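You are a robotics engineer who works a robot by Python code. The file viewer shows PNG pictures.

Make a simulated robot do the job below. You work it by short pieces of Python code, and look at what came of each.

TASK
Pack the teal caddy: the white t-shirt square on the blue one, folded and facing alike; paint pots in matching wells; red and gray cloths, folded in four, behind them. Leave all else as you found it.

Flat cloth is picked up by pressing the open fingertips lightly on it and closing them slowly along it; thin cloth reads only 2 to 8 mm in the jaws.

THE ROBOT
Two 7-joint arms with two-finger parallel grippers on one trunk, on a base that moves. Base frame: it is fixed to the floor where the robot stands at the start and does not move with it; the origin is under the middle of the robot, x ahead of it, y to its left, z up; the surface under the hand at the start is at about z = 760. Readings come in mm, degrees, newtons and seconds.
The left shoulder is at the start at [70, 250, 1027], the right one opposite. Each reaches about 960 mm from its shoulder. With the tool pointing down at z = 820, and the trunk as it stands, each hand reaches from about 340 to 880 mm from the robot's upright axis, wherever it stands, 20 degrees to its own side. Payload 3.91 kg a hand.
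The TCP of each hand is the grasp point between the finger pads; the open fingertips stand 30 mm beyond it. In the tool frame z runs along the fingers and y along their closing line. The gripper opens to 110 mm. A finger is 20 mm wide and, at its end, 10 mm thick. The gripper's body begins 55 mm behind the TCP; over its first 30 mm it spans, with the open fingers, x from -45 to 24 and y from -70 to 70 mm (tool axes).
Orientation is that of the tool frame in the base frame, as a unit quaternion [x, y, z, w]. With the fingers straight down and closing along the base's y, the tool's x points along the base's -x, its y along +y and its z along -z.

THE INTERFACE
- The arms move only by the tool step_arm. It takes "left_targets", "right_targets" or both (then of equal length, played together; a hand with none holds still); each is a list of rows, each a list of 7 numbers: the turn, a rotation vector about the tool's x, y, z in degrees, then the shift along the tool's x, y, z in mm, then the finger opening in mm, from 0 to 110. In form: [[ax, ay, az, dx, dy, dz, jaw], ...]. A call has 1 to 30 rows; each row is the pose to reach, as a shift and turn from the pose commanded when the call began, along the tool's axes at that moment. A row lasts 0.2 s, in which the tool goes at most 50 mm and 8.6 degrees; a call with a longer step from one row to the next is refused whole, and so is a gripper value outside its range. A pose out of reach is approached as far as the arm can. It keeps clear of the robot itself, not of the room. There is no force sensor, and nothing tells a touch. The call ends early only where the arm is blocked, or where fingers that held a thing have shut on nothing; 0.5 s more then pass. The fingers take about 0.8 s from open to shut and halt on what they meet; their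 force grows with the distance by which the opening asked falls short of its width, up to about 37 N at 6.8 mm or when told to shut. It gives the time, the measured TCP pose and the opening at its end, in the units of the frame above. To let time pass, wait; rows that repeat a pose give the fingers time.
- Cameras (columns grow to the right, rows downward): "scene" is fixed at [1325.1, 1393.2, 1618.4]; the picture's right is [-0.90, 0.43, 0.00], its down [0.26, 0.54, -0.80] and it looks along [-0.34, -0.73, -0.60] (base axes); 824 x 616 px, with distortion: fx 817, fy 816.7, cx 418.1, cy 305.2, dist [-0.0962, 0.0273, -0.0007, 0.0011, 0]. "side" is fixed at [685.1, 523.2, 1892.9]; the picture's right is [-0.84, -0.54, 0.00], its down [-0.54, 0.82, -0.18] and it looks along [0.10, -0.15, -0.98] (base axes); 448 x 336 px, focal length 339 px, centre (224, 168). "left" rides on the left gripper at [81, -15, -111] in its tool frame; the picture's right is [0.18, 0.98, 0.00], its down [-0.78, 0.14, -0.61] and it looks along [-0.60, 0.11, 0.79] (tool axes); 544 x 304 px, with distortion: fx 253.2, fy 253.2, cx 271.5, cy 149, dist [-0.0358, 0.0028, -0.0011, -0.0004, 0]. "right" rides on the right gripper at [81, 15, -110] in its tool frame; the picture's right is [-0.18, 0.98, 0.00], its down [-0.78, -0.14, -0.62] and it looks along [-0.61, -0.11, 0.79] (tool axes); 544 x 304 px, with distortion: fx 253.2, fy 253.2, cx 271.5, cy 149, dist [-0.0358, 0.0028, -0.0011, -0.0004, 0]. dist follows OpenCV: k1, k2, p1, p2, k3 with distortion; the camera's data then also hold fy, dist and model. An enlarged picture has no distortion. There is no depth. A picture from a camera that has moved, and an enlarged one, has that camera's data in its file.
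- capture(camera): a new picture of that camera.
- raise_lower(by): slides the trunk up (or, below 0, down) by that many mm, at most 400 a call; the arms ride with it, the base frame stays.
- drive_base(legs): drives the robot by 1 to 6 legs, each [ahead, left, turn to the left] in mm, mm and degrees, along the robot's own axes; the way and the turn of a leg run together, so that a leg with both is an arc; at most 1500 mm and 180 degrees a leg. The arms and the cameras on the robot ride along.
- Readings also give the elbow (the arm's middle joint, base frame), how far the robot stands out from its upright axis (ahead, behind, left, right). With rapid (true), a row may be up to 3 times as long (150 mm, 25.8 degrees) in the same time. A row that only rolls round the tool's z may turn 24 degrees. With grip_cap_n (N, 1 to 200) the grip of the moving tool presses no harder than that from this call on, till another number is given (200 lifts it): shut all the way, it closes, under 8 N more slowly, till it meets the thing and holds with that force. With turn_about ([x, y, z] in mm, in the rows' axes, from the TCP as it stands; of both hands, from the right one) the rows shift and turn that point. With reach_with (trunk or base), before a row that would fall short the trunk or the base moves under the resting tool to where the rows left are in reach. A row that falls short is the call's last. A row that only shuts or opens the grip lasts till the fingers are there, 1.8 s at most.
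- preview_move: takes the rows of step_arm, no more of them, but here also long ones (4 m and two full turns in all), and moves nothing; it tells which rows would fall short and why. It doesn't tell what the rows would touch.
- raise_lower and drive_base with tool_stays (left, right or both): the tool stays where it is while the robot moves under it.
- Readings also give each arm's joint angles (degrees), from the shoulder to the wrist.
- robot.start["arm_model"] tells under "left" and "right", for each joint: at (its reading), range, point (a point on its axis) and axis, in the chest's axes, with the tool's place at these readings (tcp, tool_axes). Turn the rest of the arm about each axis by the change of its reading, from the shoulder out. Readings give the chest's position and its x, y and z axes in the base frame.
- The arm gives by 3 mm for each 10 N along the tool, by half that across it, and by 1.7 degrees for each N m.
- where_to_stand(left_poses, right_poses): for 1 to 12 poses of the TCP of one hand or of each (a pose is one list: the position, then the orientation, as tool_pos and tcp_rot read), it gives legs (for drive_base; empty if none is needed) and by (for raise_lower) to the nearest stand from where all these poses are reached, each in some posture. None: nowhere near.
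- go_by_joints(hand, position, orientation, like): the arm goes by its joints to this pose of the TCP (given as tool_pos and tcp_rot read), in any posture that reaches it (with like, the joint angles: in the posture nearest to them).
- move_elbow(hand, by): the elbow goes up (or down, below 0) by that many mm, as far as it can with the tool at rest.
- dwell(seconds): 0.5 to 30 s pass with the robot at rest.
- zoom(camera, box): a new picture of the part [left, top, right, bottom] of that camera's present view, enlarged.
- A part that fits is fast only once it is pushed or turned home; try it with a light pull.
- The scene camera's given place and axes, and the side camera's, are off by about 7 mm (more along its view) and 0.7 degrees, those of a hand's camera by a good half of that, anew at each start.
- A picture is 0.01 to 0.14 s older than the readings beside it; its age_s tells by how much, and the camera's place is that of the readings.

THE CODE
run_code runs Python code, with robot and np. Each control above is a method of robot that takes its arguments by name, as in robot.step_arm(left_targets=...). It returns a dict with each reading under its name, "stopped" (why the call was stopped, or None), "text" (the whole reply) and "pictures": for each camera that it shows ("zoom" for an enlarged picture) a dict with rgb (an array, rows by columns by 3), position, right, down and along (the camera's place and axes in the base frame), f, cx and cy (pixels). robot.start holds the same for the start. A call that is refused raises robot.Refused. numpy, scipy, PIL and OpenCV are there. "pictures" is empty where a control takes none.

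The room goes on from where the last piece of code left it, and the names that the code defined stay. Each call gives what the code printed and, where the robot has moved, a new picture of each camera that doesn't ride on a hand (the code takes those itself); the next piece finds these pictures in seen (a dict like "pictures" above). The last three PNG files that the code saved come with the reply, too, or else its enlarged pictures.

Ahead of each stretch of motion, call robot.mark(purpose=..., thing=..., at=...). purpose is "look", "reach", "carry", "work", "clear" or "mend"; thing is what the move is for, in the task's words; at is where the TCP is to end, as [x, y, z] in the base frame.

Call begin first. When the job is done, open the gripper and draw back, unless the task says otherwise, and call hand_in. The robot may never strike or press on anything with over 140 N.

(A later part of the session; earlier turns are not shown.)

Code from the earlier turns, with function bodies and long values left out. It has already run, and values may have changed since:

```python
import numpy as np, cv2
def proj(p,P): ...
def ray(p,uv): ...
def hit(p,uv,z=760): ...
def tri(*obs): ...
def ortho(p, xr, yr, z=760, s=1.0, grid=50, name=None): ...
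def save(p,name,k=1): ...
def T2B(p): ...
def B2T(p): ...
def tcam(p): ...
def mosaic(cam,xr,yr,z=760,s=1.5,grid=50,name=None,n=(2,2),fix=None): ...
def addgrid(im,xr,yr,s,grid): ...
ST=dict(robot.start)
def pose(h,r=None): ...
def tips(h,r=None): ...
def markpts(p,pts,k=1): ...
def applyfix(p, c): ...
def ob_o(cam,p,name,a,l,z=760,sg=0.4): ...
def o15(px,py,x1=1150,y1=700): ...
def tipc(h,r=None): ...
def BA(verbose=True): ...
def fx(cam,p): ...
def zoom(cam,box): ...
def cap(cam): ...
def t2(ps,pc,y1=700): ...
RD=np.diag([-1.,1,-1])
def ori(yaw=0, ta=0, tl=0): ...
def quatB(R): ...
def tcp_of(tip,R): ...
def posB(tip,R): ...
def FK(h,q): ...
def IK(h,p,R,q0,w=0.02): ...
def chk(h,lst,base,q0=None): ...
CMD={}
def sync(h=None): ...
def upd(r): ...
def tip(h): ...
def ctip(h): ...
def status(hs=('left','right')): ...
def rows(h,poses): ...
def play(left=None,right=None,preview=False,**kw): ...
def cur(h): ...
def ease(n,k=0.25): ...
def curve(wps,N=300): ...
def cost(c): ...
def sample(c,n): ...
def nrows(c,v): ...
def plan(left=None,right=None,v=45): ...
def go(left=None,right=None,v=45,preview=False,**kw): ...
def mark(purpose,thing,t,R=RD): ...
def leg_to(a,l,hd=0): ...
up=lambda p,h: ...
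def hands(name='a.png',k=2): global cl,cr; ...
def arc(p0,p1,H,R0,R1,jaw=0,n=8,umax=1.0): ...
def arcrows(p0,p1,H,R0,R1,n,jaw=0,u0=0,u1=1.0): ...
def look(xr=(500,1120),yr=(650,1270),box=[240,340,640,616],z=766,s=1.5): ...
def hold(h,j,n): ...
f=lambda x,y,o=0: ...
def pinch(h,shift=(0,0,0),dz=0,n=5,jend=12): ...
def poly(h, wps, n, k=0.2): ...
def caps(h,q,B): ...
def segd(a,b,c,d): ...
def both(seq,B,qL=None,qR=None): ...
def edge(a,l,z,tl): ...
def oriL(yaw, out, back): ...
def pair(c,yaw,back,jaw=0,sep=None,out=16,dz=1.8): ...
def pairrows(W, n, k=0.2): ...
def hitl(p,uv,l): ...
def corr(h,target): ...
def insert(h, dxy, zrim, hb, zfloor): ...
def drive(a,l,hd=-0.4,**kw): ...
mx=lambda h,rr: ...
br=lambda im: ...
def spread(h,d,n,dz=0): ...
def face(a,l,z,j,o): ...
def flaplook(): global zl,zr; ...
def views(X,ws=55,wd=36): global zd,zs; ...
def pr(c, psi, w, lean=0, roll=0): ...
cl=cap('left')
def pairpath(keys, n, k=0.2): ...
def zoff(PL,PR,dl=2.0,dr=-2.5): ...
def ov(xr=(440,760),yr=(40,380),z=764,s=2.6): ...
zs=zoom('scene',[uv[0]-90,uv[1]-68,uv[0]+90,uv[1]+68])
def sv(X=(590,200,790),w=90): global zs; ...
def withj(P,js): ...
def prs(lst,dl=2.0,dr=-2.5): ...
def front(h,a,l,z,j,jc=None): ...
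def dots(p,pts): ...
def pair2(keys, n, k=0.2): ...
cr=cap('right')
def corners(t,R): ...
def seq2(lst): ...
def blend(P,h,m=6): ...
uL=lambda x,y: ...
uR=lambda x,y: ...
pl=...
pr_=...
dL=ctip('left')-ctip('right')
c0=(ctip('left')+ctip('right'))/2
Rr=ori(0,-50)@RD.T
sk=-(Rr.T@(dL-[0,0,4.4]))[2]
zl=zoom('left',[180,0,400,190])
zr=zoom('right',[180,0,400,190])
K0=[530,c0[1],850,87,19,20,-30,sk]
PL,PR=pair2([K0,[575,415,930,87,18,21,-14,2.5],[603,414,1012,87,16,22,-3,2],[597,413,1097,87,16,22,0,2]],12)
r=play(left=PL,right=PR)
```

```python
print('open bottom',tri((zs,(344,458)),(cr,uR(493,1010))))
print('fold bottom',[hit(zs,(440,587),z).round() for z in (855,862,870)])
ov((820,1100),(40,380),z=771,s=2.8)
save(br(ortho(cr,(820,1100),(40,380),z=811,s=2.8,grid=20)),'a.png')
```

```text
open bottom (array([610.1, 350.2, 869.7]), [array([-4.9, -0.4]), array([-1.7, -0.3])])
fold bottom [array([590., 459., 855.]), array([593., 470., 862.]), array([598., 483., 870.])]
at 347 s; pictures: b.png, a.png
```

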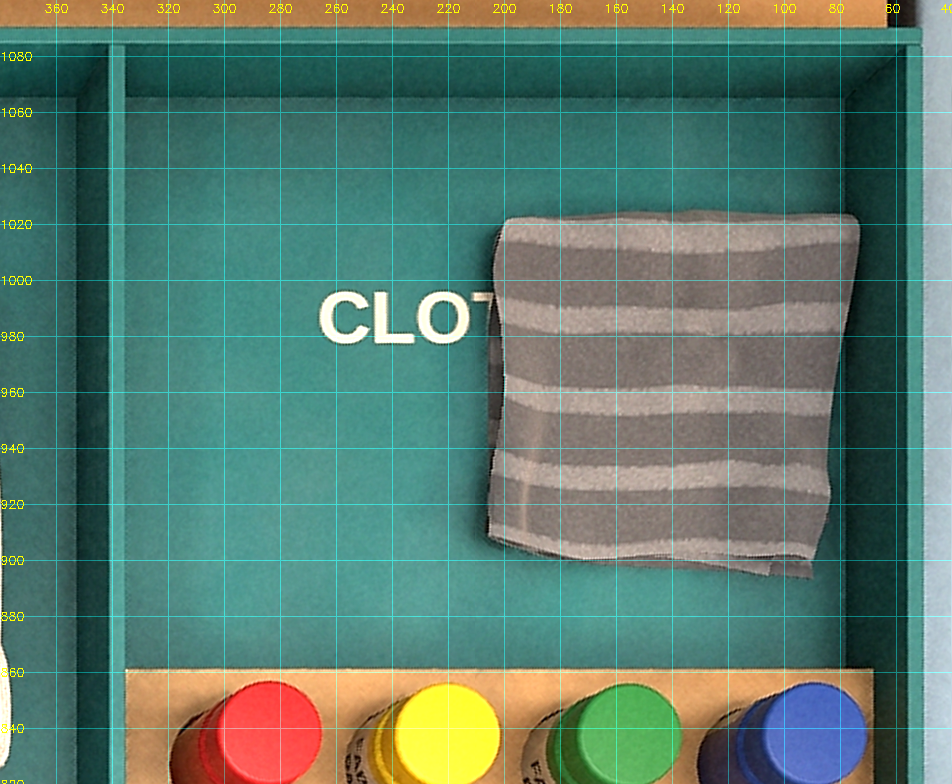

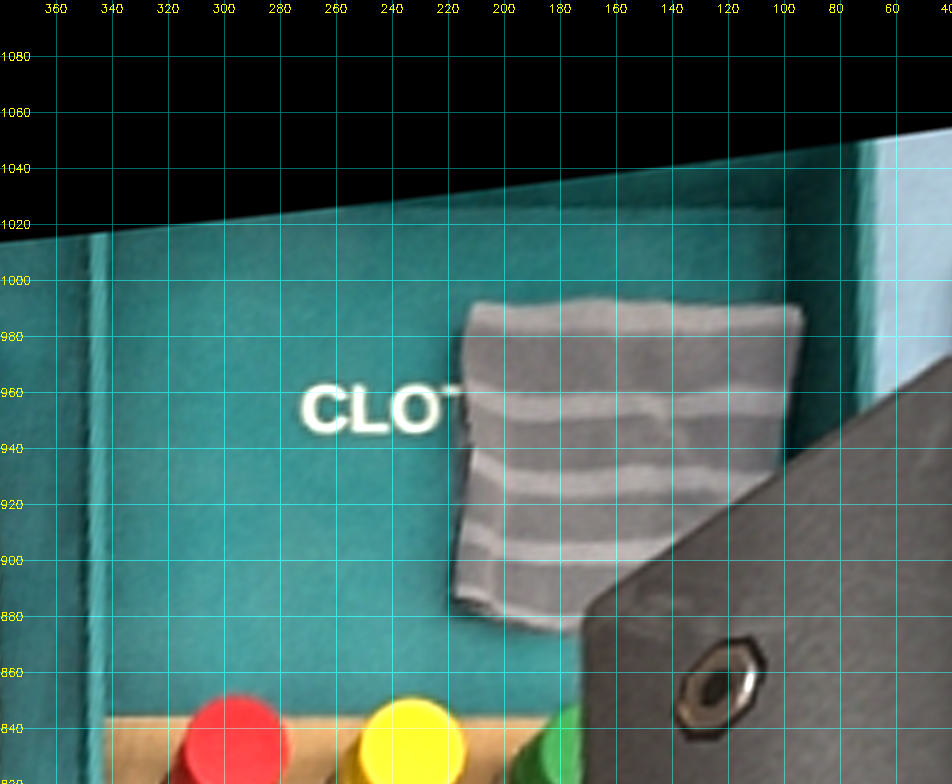

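```python
r=drive(249,277,-0.3); print(r['stopped']); status()
views([885,277,950],ws=110,wd=70); hands()
save(br(ortho(cl,(820,1100),(180,420),z=812,s=2.8,grid=20)),'b.png')
```

```text
None
left tip [ 882.9  318.8 1098.2] cmd [ 884.4  319.7 1098.4] rot err [0. 0. 0.] jaw 2.2 q [ 131.   18. -108.   65.  138.  -92.  -42.] elb [ 618.  625. 1216.]
right tip [ 882.4  232.7 1096.4] cmd [ 884.6  233.1 1096.2] rot err [0. 0. 0.] jaw 2.2 q [122.  21. -91.  67. -52.  93. -37.] elb [ 641. -102. 1168.]
base [248.7 273.4] -0.2 chest z 966.1 t 350.1
at 351 s; pictures: scene, side, c.png, a.png, b.png
```

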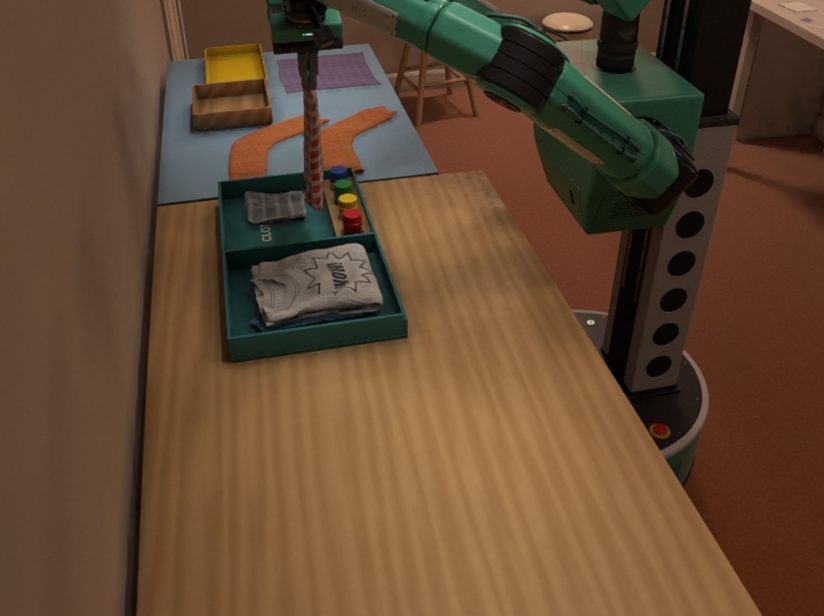

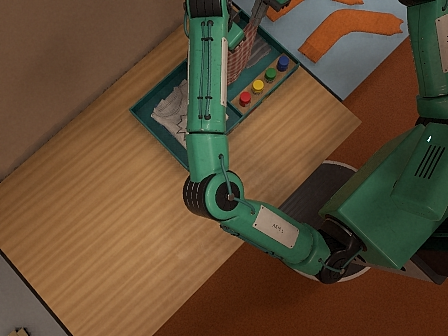

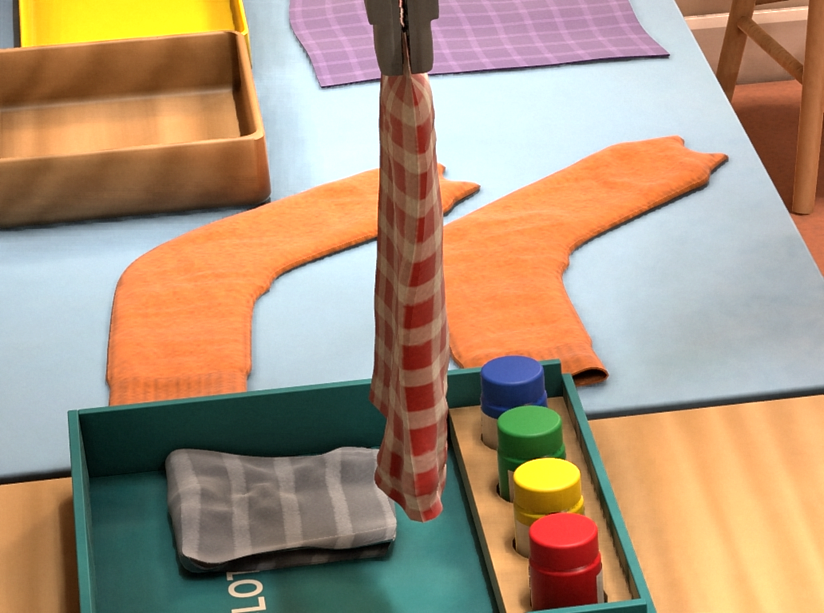

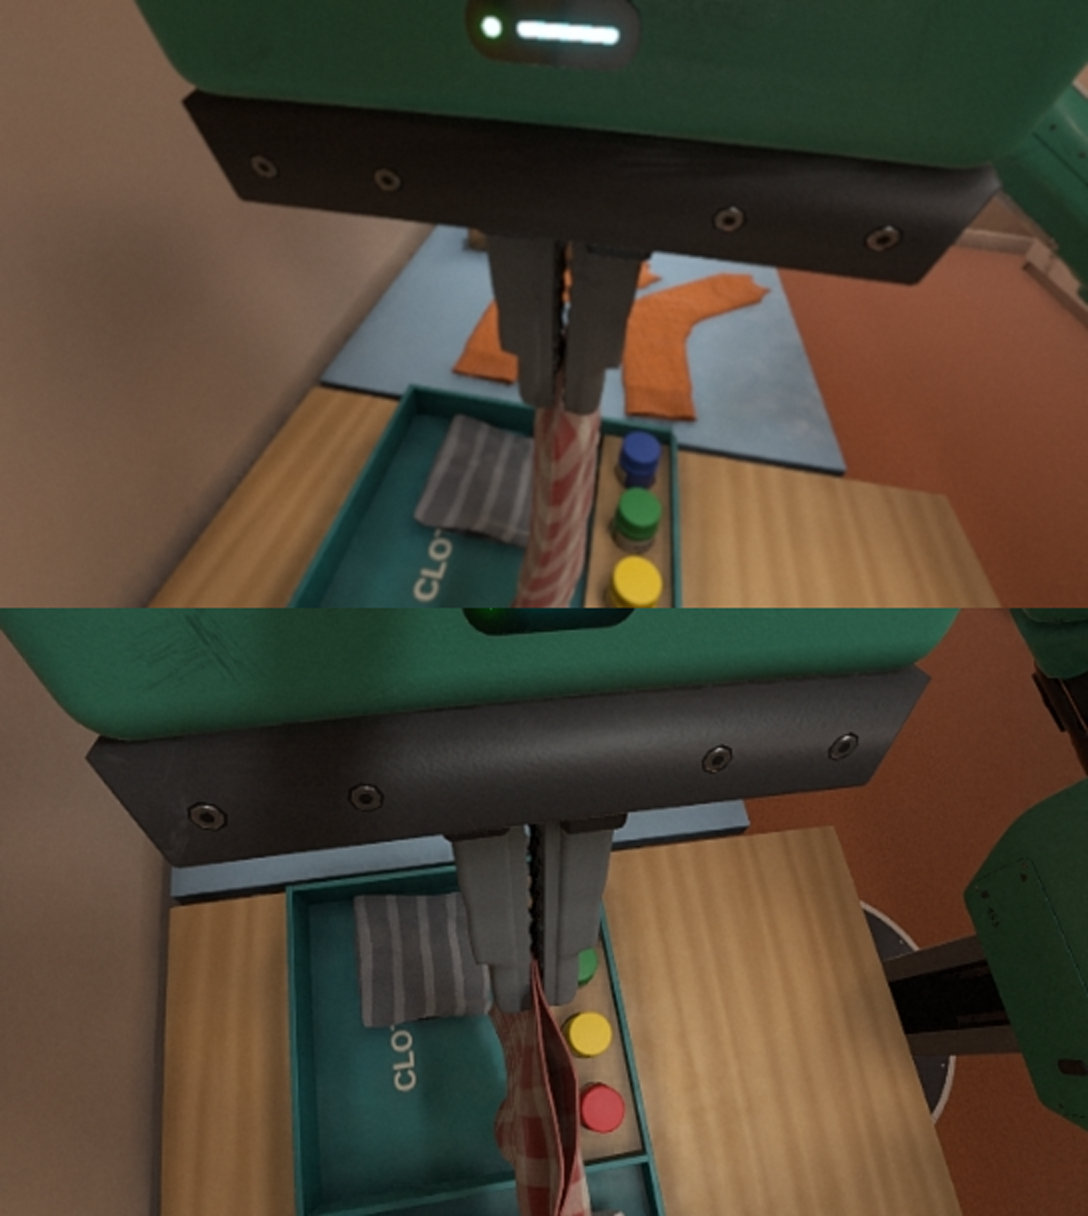

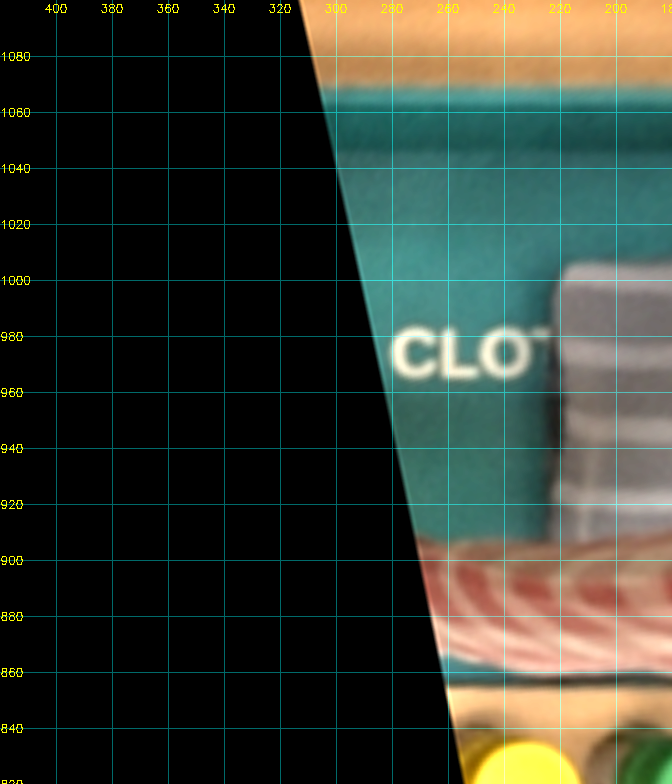

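```python
c0=(ctip('left')+ctip('right'))/2; print(c0)
K=[[*c0,87,16,22,0,2],[884,278,1052,87,16,22,0,2],[895,278.5,1011,87,16,22,0,2],[929,278.5,978,87,16,22,2,2],[966,278.5,941,87,16,22,3,2],[1002,278.5,905,87,16,22,3,2],[1035,278.5,871,87,16,22,2,2]]
PL,PR=pair2(K,14,0.15); print(mx('left',PL),mx('right',PR))
B0=np.array([249,273,966,-0.2])
both([((PL[i][0],PL[i][1]),(PR[i][0],PR[i][1])) for i in (3,7,13)],B0)
mark('work','red cloth',np.array([926,234,780.]),PR[-1][1])
r=play(left=PL,right=PR); print(r['stopped']); status()
sv((960,270,810),70); hands(); 
A=ortho(cl,(850,1080),(190,370),z=774,s=3,grid=20); Bm=ortho(cr,(850,1080),(190,370),z=770,s=3,grid=20); save(br(np.hstack([A,Bm])),'b.png')
```

```text
[ 884.54473223  276.42020309 1097.29795235]
(np.float64(25.50894846312008), np.float64(1.1125962603156294)) (np.float64(25.513441444192843), np.float64(1.1125962603156292))
[ 888.  322. 1029.] [ 122.   21. -102.   71.  129.  -88.  -40.] 0.0 [118.  23. -96.  72. -53.  85. -38.] 0.0 clear 44 (4, 5)
[947. 322. 962.] [ 113.   17. -100.   60.  124.  -89.  -46.] 0.0 [111.  18. -99.  61. -53.  85. -46.] 0.0 clear 39 (4, 5)
[1035.  322.  872.] [102.   6. -99.  34. 118. -89. -61.] 0.0 [ 101.    6. -100.   35.  -56.   86.  -62.] 0.0 clear 34 (4, 5)
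None
left tip [1034.   321.2  872. ] cmd [1035.   322.   872.2] rot err [-0.2 -0.1  0.1] jaw 2.2 q [ 107.    7. -112.   40.  131.  -84.  -60.] elb [ 706.  552. 1075.]
right tip [1033.3  234.4  869.2] cmd [1035.   235.   869.8] rot err [-0.2 -0.1  0.2] jaw 2.2 q [101.   9. -96.  41. -60.  85. -58.] elb [ 710.  -21. 1040.]
base [248.7 273.4] -0.2 chest z 966.0 t 354.6
at 355 s; pictures: scene, side, c.png, a.png, b.png
```

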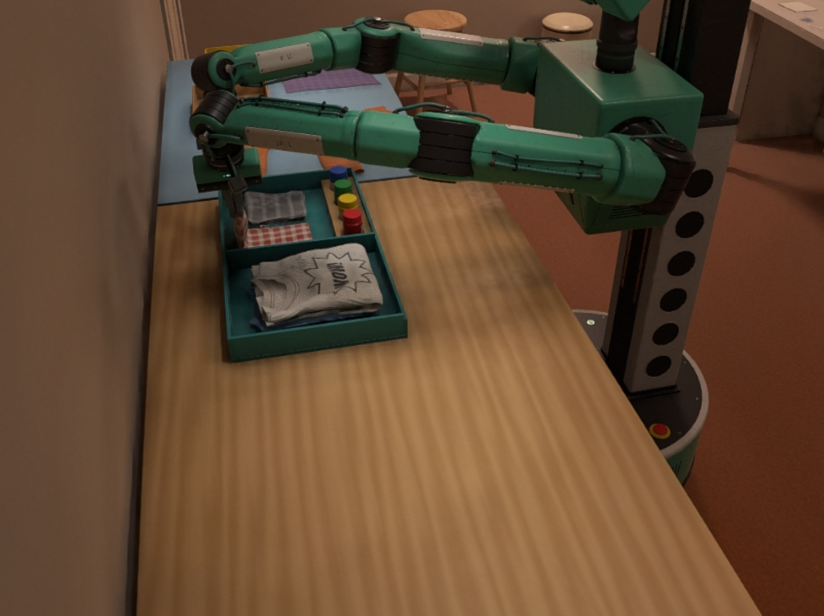

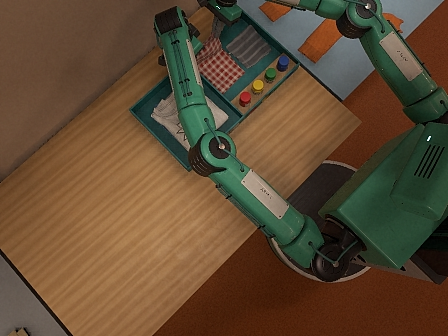

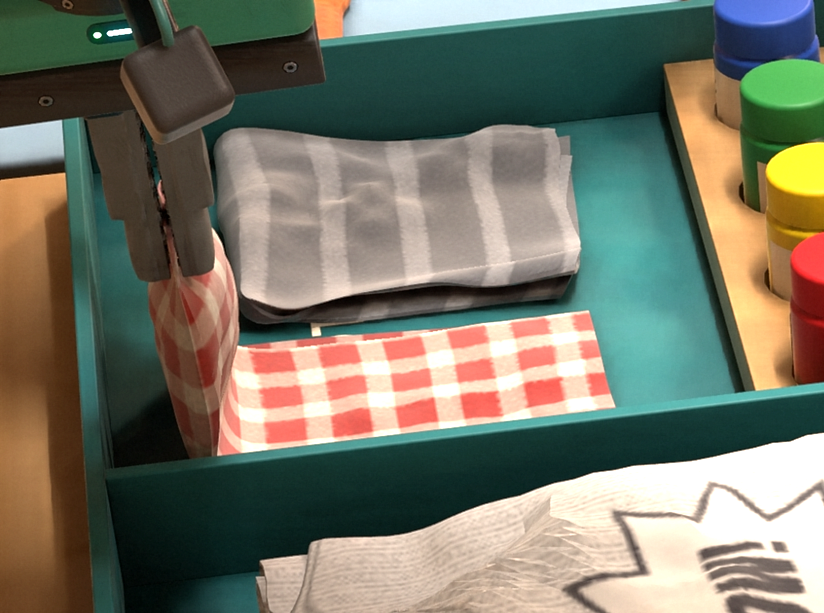

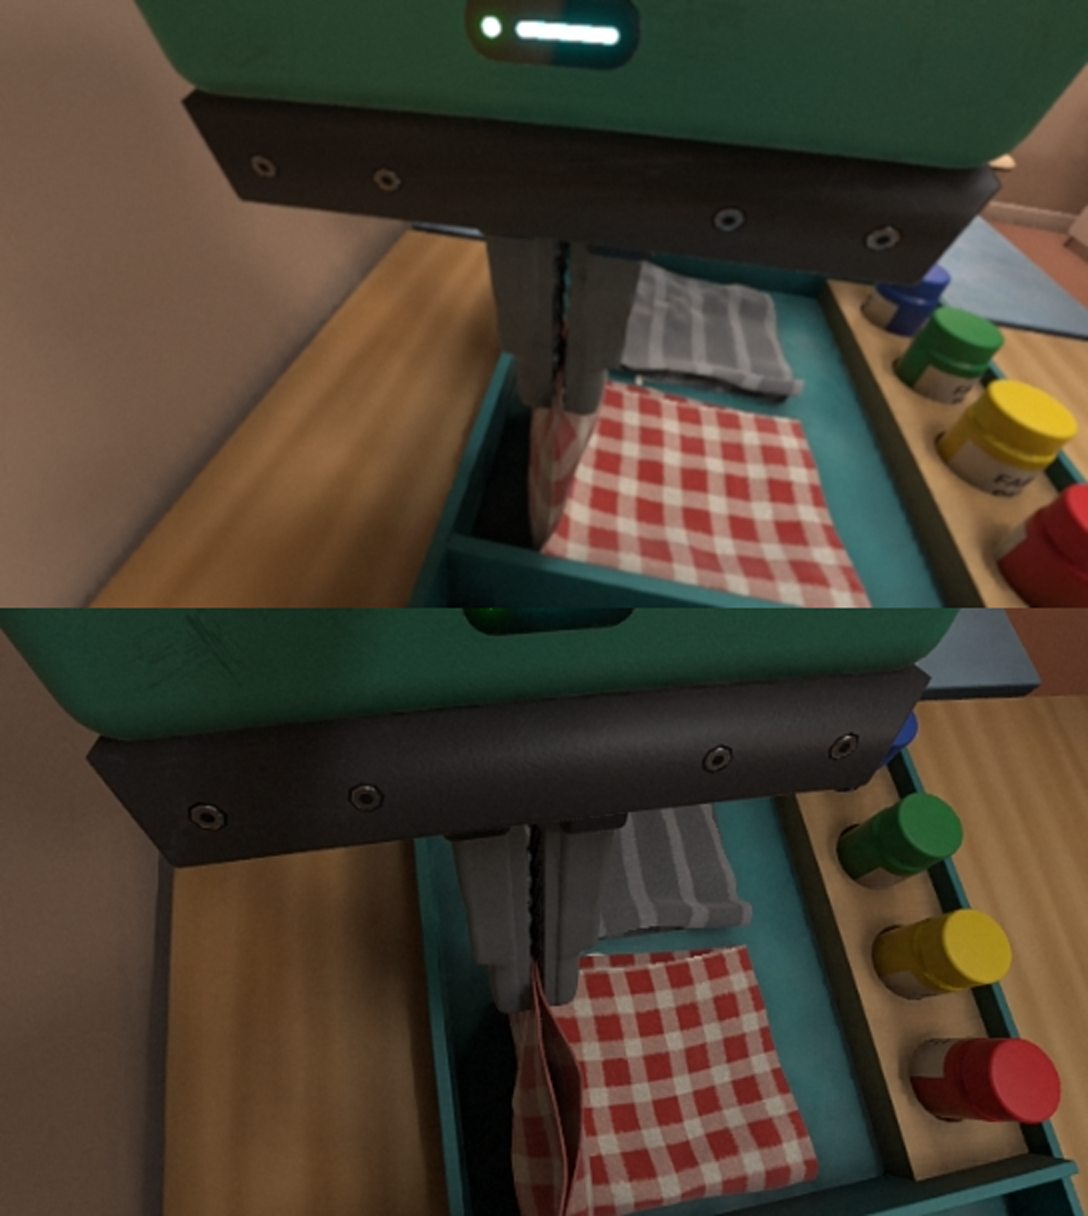

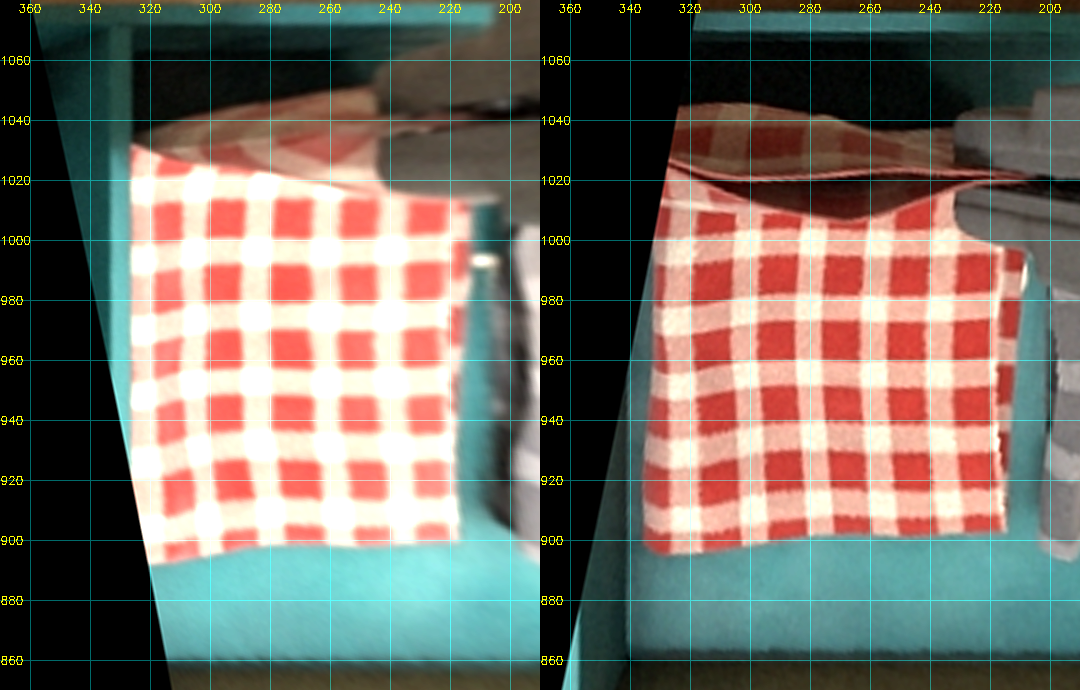

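```python
K=[[1035,278.5,871,87,16,22,2,2],[1002,278,861,87,16,22,-5,1.5],[964,277.5,830,87,16,21,-8,0],[927,277,784,87,16,21,-6,-1]]
PL,PR=pair2(K,9); print(mx('left',PL),mx('right',PR))
r=play(left=PL,right=PR); print(r['stopped']); status()
sv((960,270,800),65); hands()
A=ortho(cl,(850,1080),(190,370),z=776,s=3,grid=20); Bm=ortho(cr,(850,1080),(190,370),z=772,s=3,grid=20); save(np.hstack([A,Bm]),'b.png')
```

```text
(np.float64(22.54350869568361), np.float64(2.9517325773174647)) (np.float64(22.819108380031633), np.float64(2.9517325773174647))
None
left tip [925.5 319.6 787.1] cmd [926.9 320.5 786.7] rot err [-0.3  0.   0.1] jaw 2.2 q [ 113.   22. -120.   85.  120.  -56.  -40.] elb [ 673.  655. 1105.]
right tip [923.8 232.1 781.3] cmd [927.1 233.5 781.3] rot err [0.  0.2 0.2] jaw 2.2 q [ 101.   27. -104.   85.  -71.   62.  -38.] elb [ 677. -141. 1034.]
base [248.7 273.4] -0.2 chest z 965.7 t 357.0
at 357 s; pictures: scene, side, c.png, a.png, b.png
```

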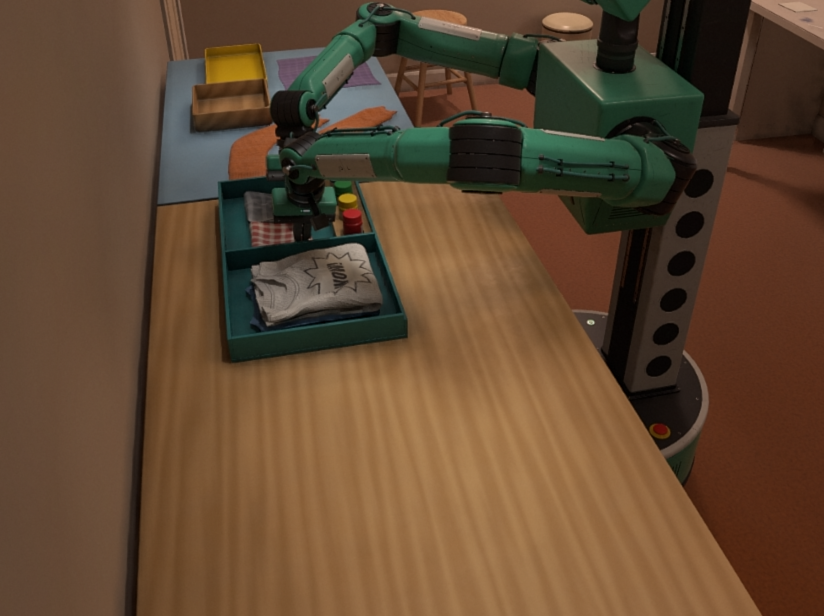

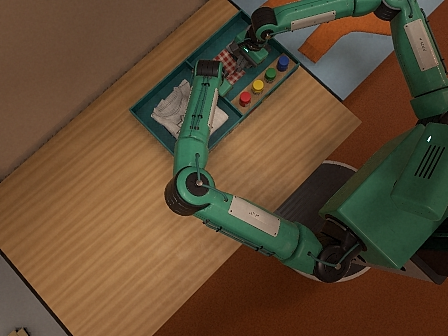

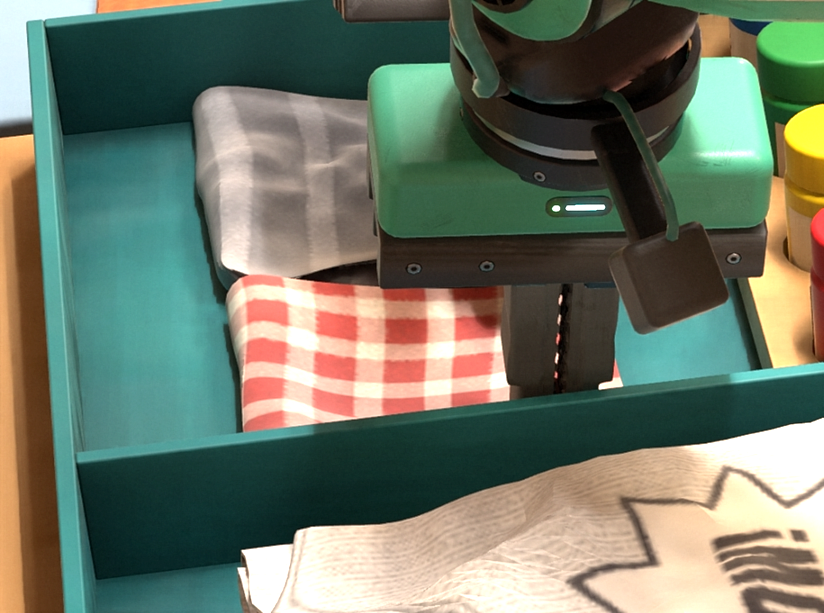

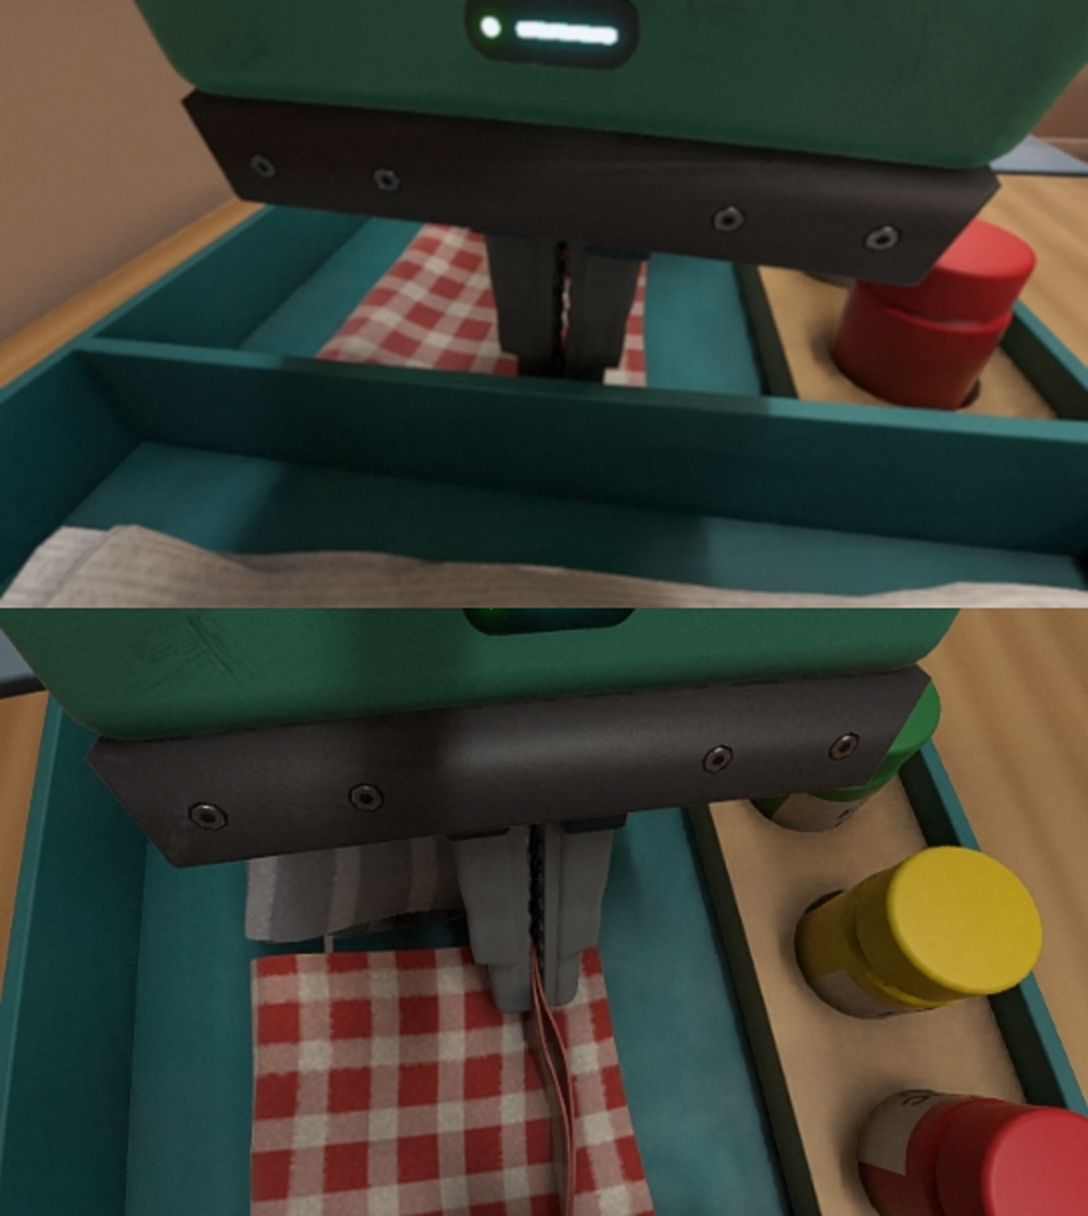

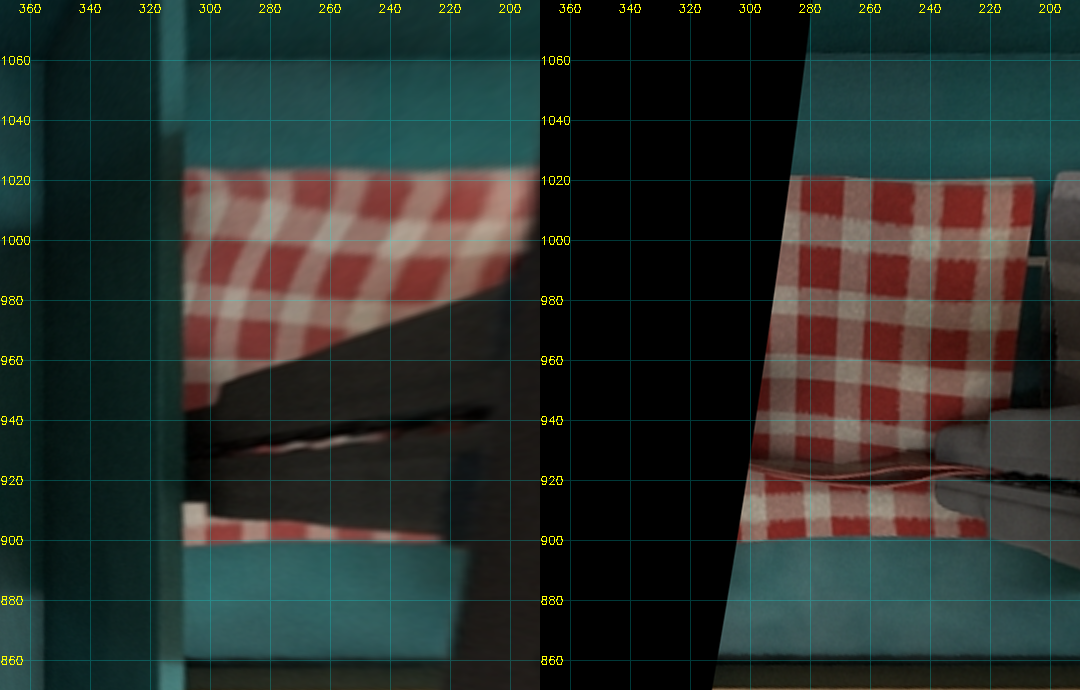

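```python
PL,PR=seq2([[927,277,784,87,16,21,-6,-1,12],[920,277,784,87,16,21,-3,-1,24],[911,277,784,87,16,21,0,-1,32],[902,277,784,87,16,21,0,-1,32],[896,277,791,87,16,21,0,-1,32],[896,277,815,88,16,21,0,-1,32],[905,277,848,90,16,21,0,-1,32]])
mark('clear','red cloth',PR[-1][0],PR[-1][1])
r=play(left=PL,right=PR); print(r['stopped']); status()
sv((960,270,800),65); hands()
A=ortho(cl,(850,1080),(190,370),z=778,s=3,grid=20); Bm=ortho(cr,(850,1080),(190,370),z=774,s=3,grid=20); save(np.hstack([A,Bm]),'b.png')
```

```text
None
left tip [903.8 321.2 850.4] cmd [905.  322.  850.7] rot err [-0.1 -0.   0.1] jaw 32.1 q [ 117.   23. -117.   83.  127.  -66.  -41.] elb [ 662.  660. 1128.]
right tip [902.3 231.  845.3] cmd [905.  232.  845.3] rot err [-0.1  0.   0.2] jaw 32.1 q [ 106.   27. -101.   84.  -63.   71.  -37.] elb [ 671. -140. 1063.]
base [248.7 273.4] -0.2 chest z 965.9 t 359.2
at 359 s; pictures: scene, side, c.png, a.png, b.png
```

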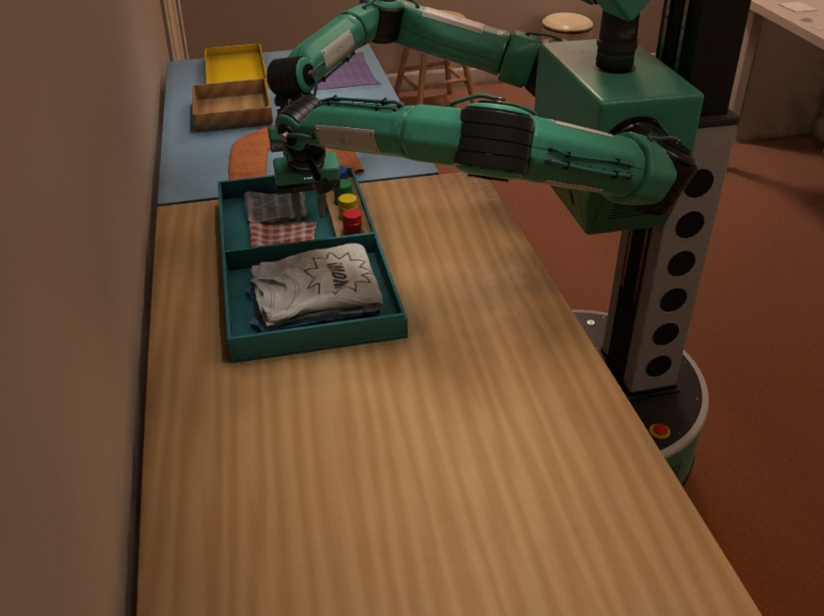

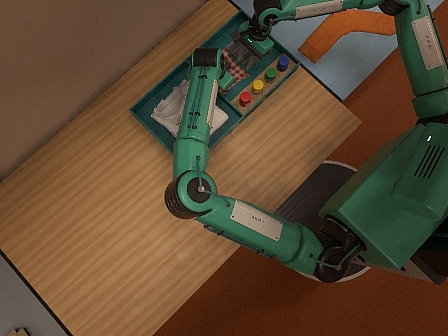

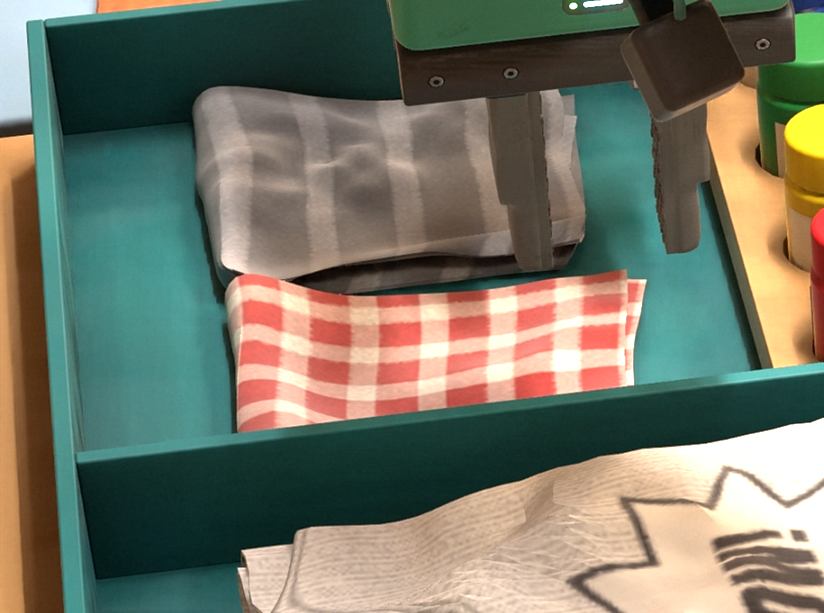

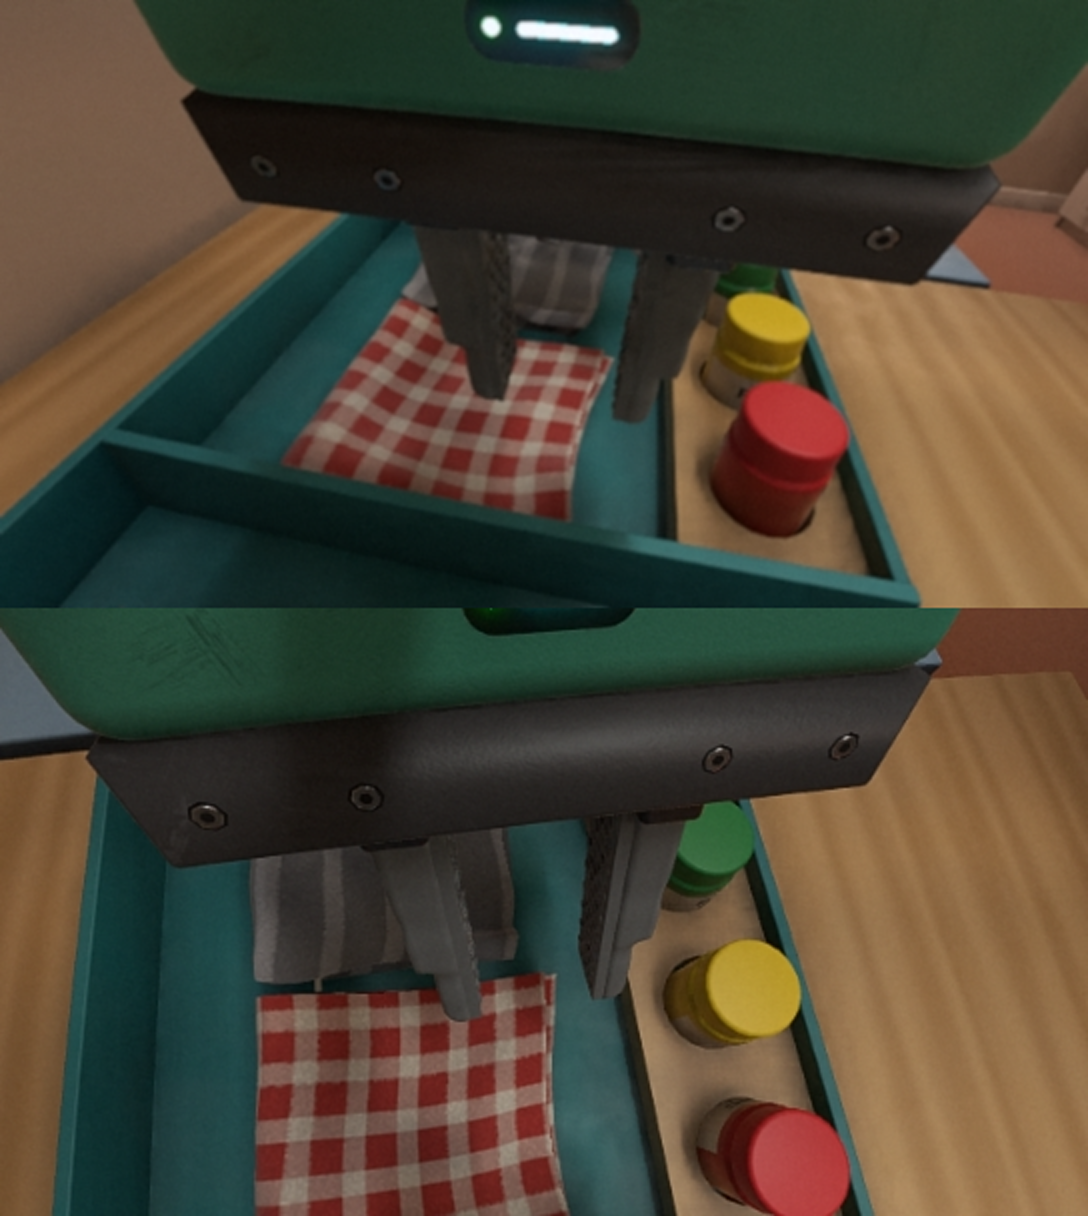

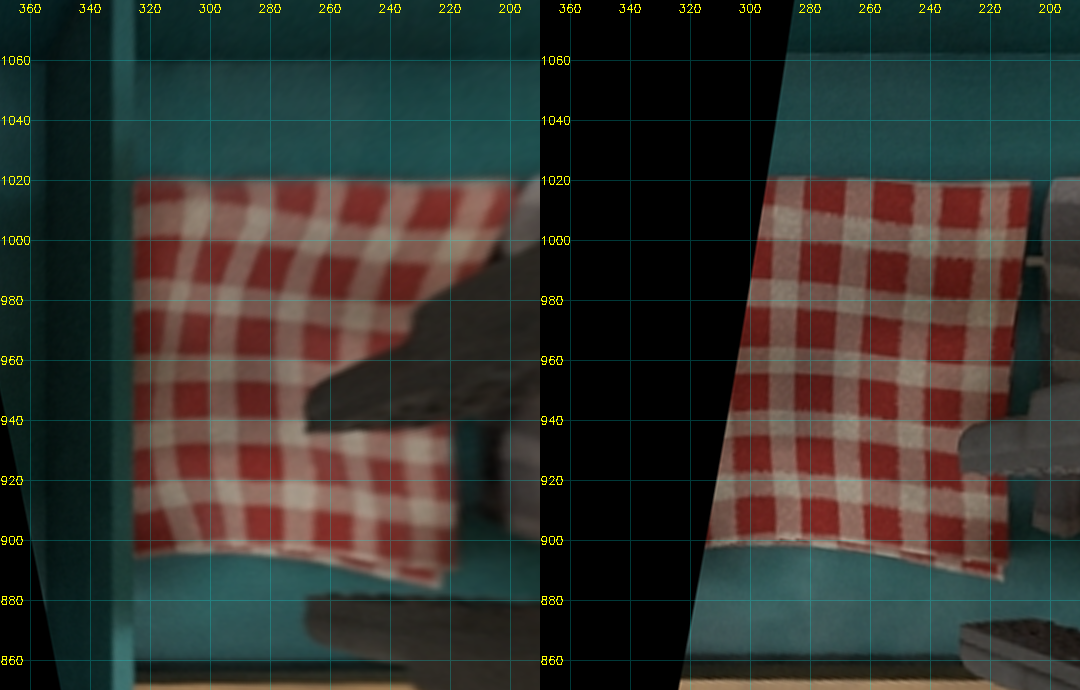

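```python
mark('clear','teal caddy',np.array([640,80,940.]),ori(-90))
P=plan(left=[(np.array([860,345,915.]),ori(-90,0,12),45),(np.array([640,470,945.]),ori(-90),60)],right=[(np.array([860,205,912.]),ori(-90,0,-15),45),(np.array([640,80,940.]),ori(-90),60)],v=45)
r=play(**P); print(r['stopped']); status()
mosaic('side',(760,1100),(40,640),z=785,s=1.8,grid=0,name='b.png',n=(2,3))
save(br(zoom('scene',[195,150,475,360])['rgb']),'c.png'); hands()
```

```text
None
left tip [639.  469.6 944.4] cmd [640. 470. 945.] rot err [ 0.  0. -0.] jaw 58.1 q [ 148.   48. -119.  128.  129.  -83.  -22.] elb [ 482.  805. 1201.]
right tip [637.4  79.1 939.6] cmd [640.  80. 940.] rot err [ 0.2  0.  -0. ] jaw 58.8 q [ 131.   51. -100.  128.  -57.   91.  -15.] elb [ 522. -274. 1140.]
base [248.7 273.4] -0.2 chest z 966.3 t 361.8
at 362 s; pictures: scene, side, b.png, c.png, a.png
```

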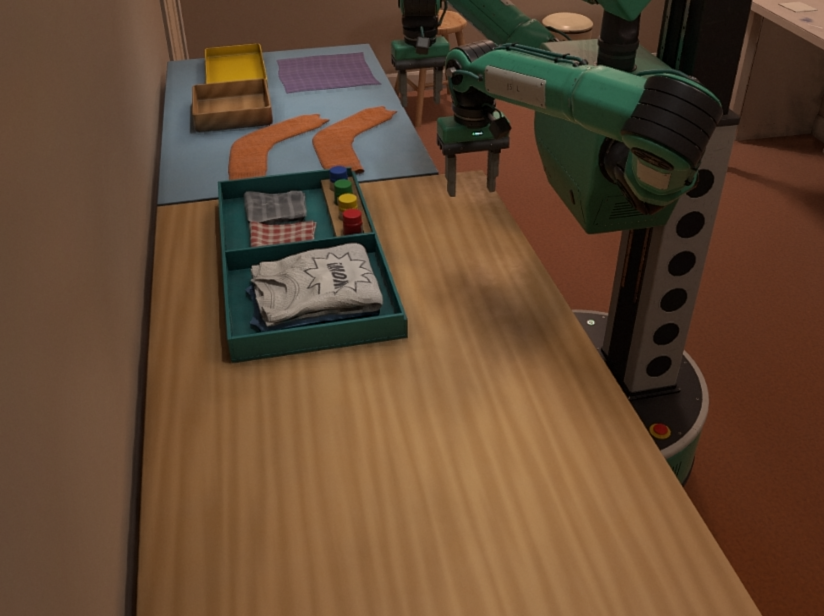

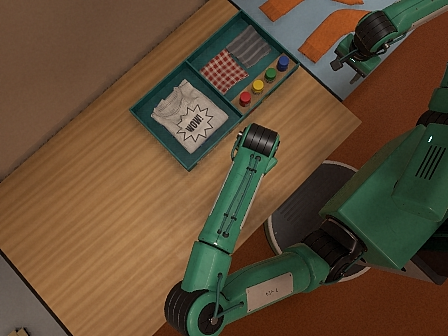

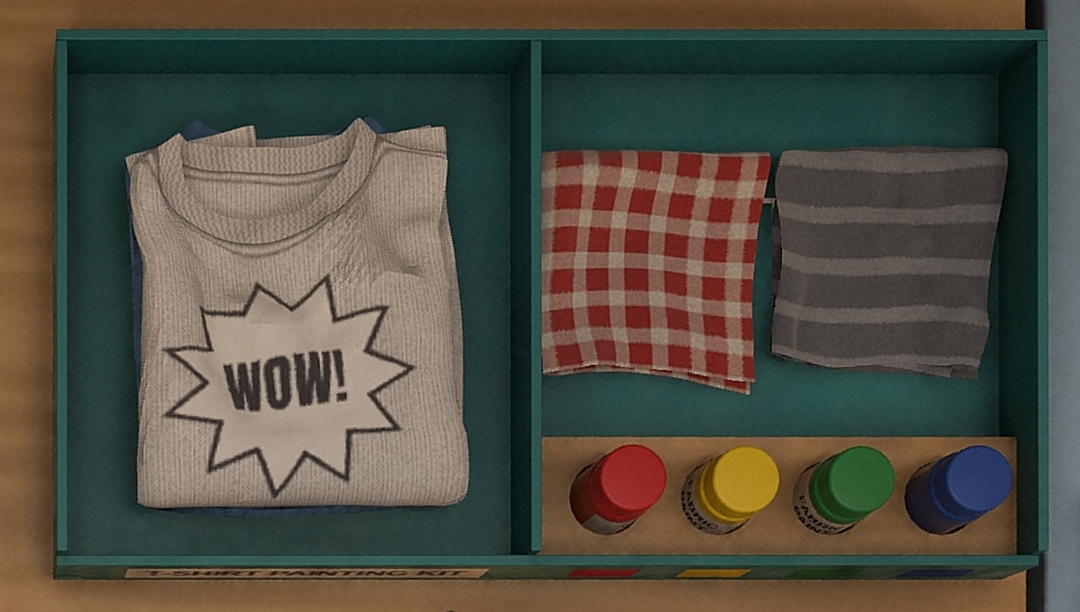

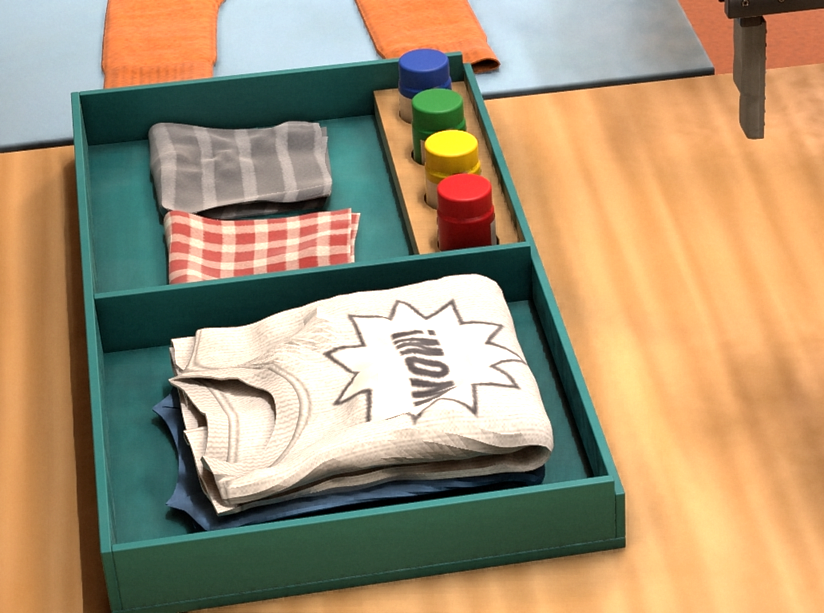

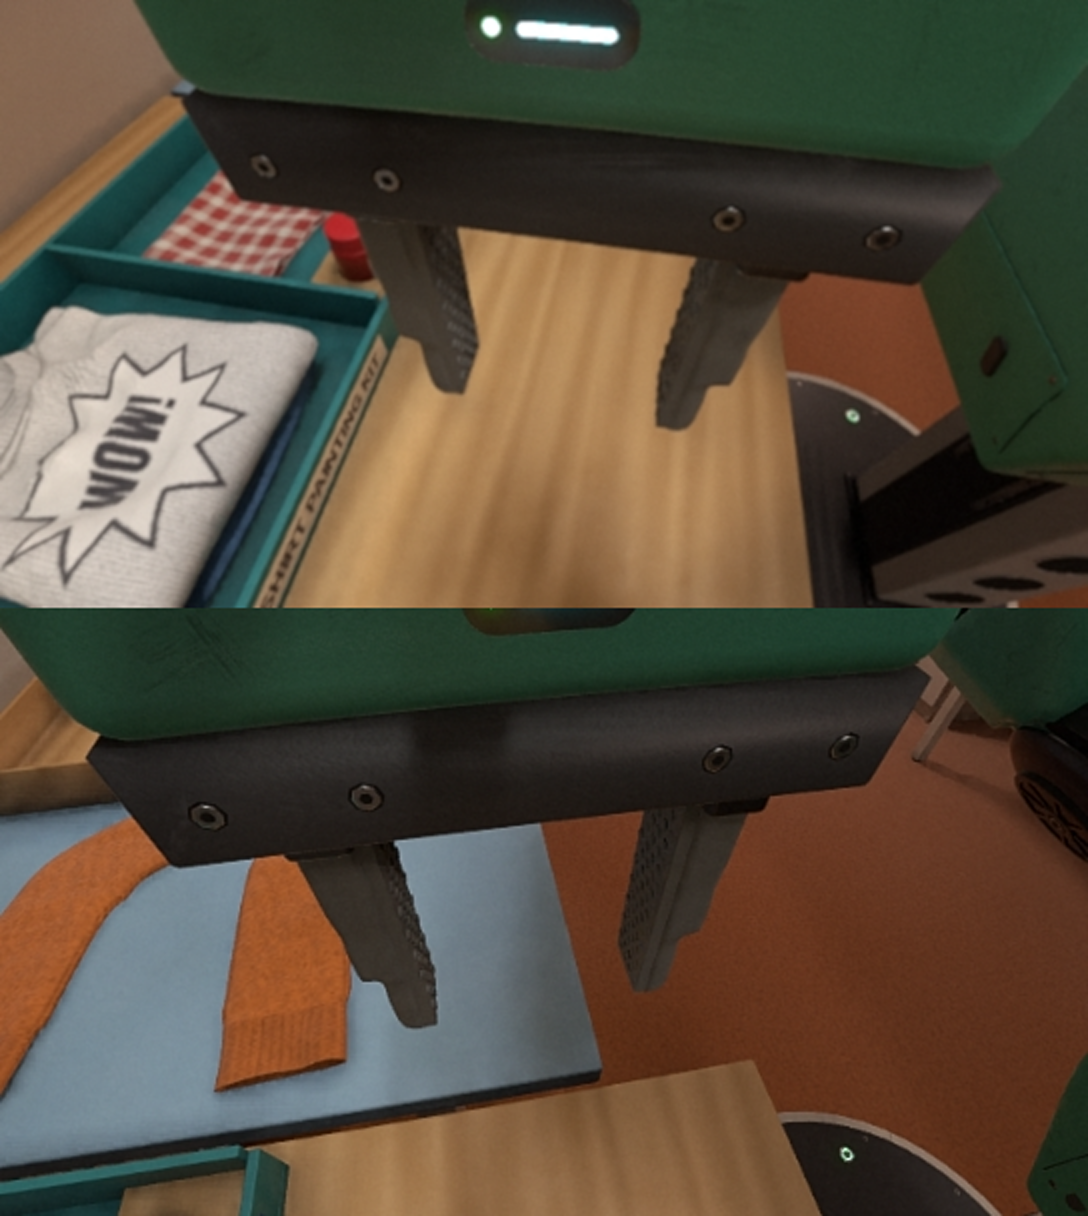

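```python
s0=robot.start['pictures']['scene']['rgb']; s1=cap('scene')['rgb']
save(np.hstack([s0[20:400,140:480],s1[20:400,140:480]]),'a.png',2)
d=np.abs(cv2.GaussianBlur(s0,(3,3),0).astype(int)-cv2.GaussianBlur(s1,(3,3),0)).max(2); save(np.clip(d*4,0,255).astype(np.uint8),'b.png')
```

```text
at 362 s; pictures: a.png, b.png
```

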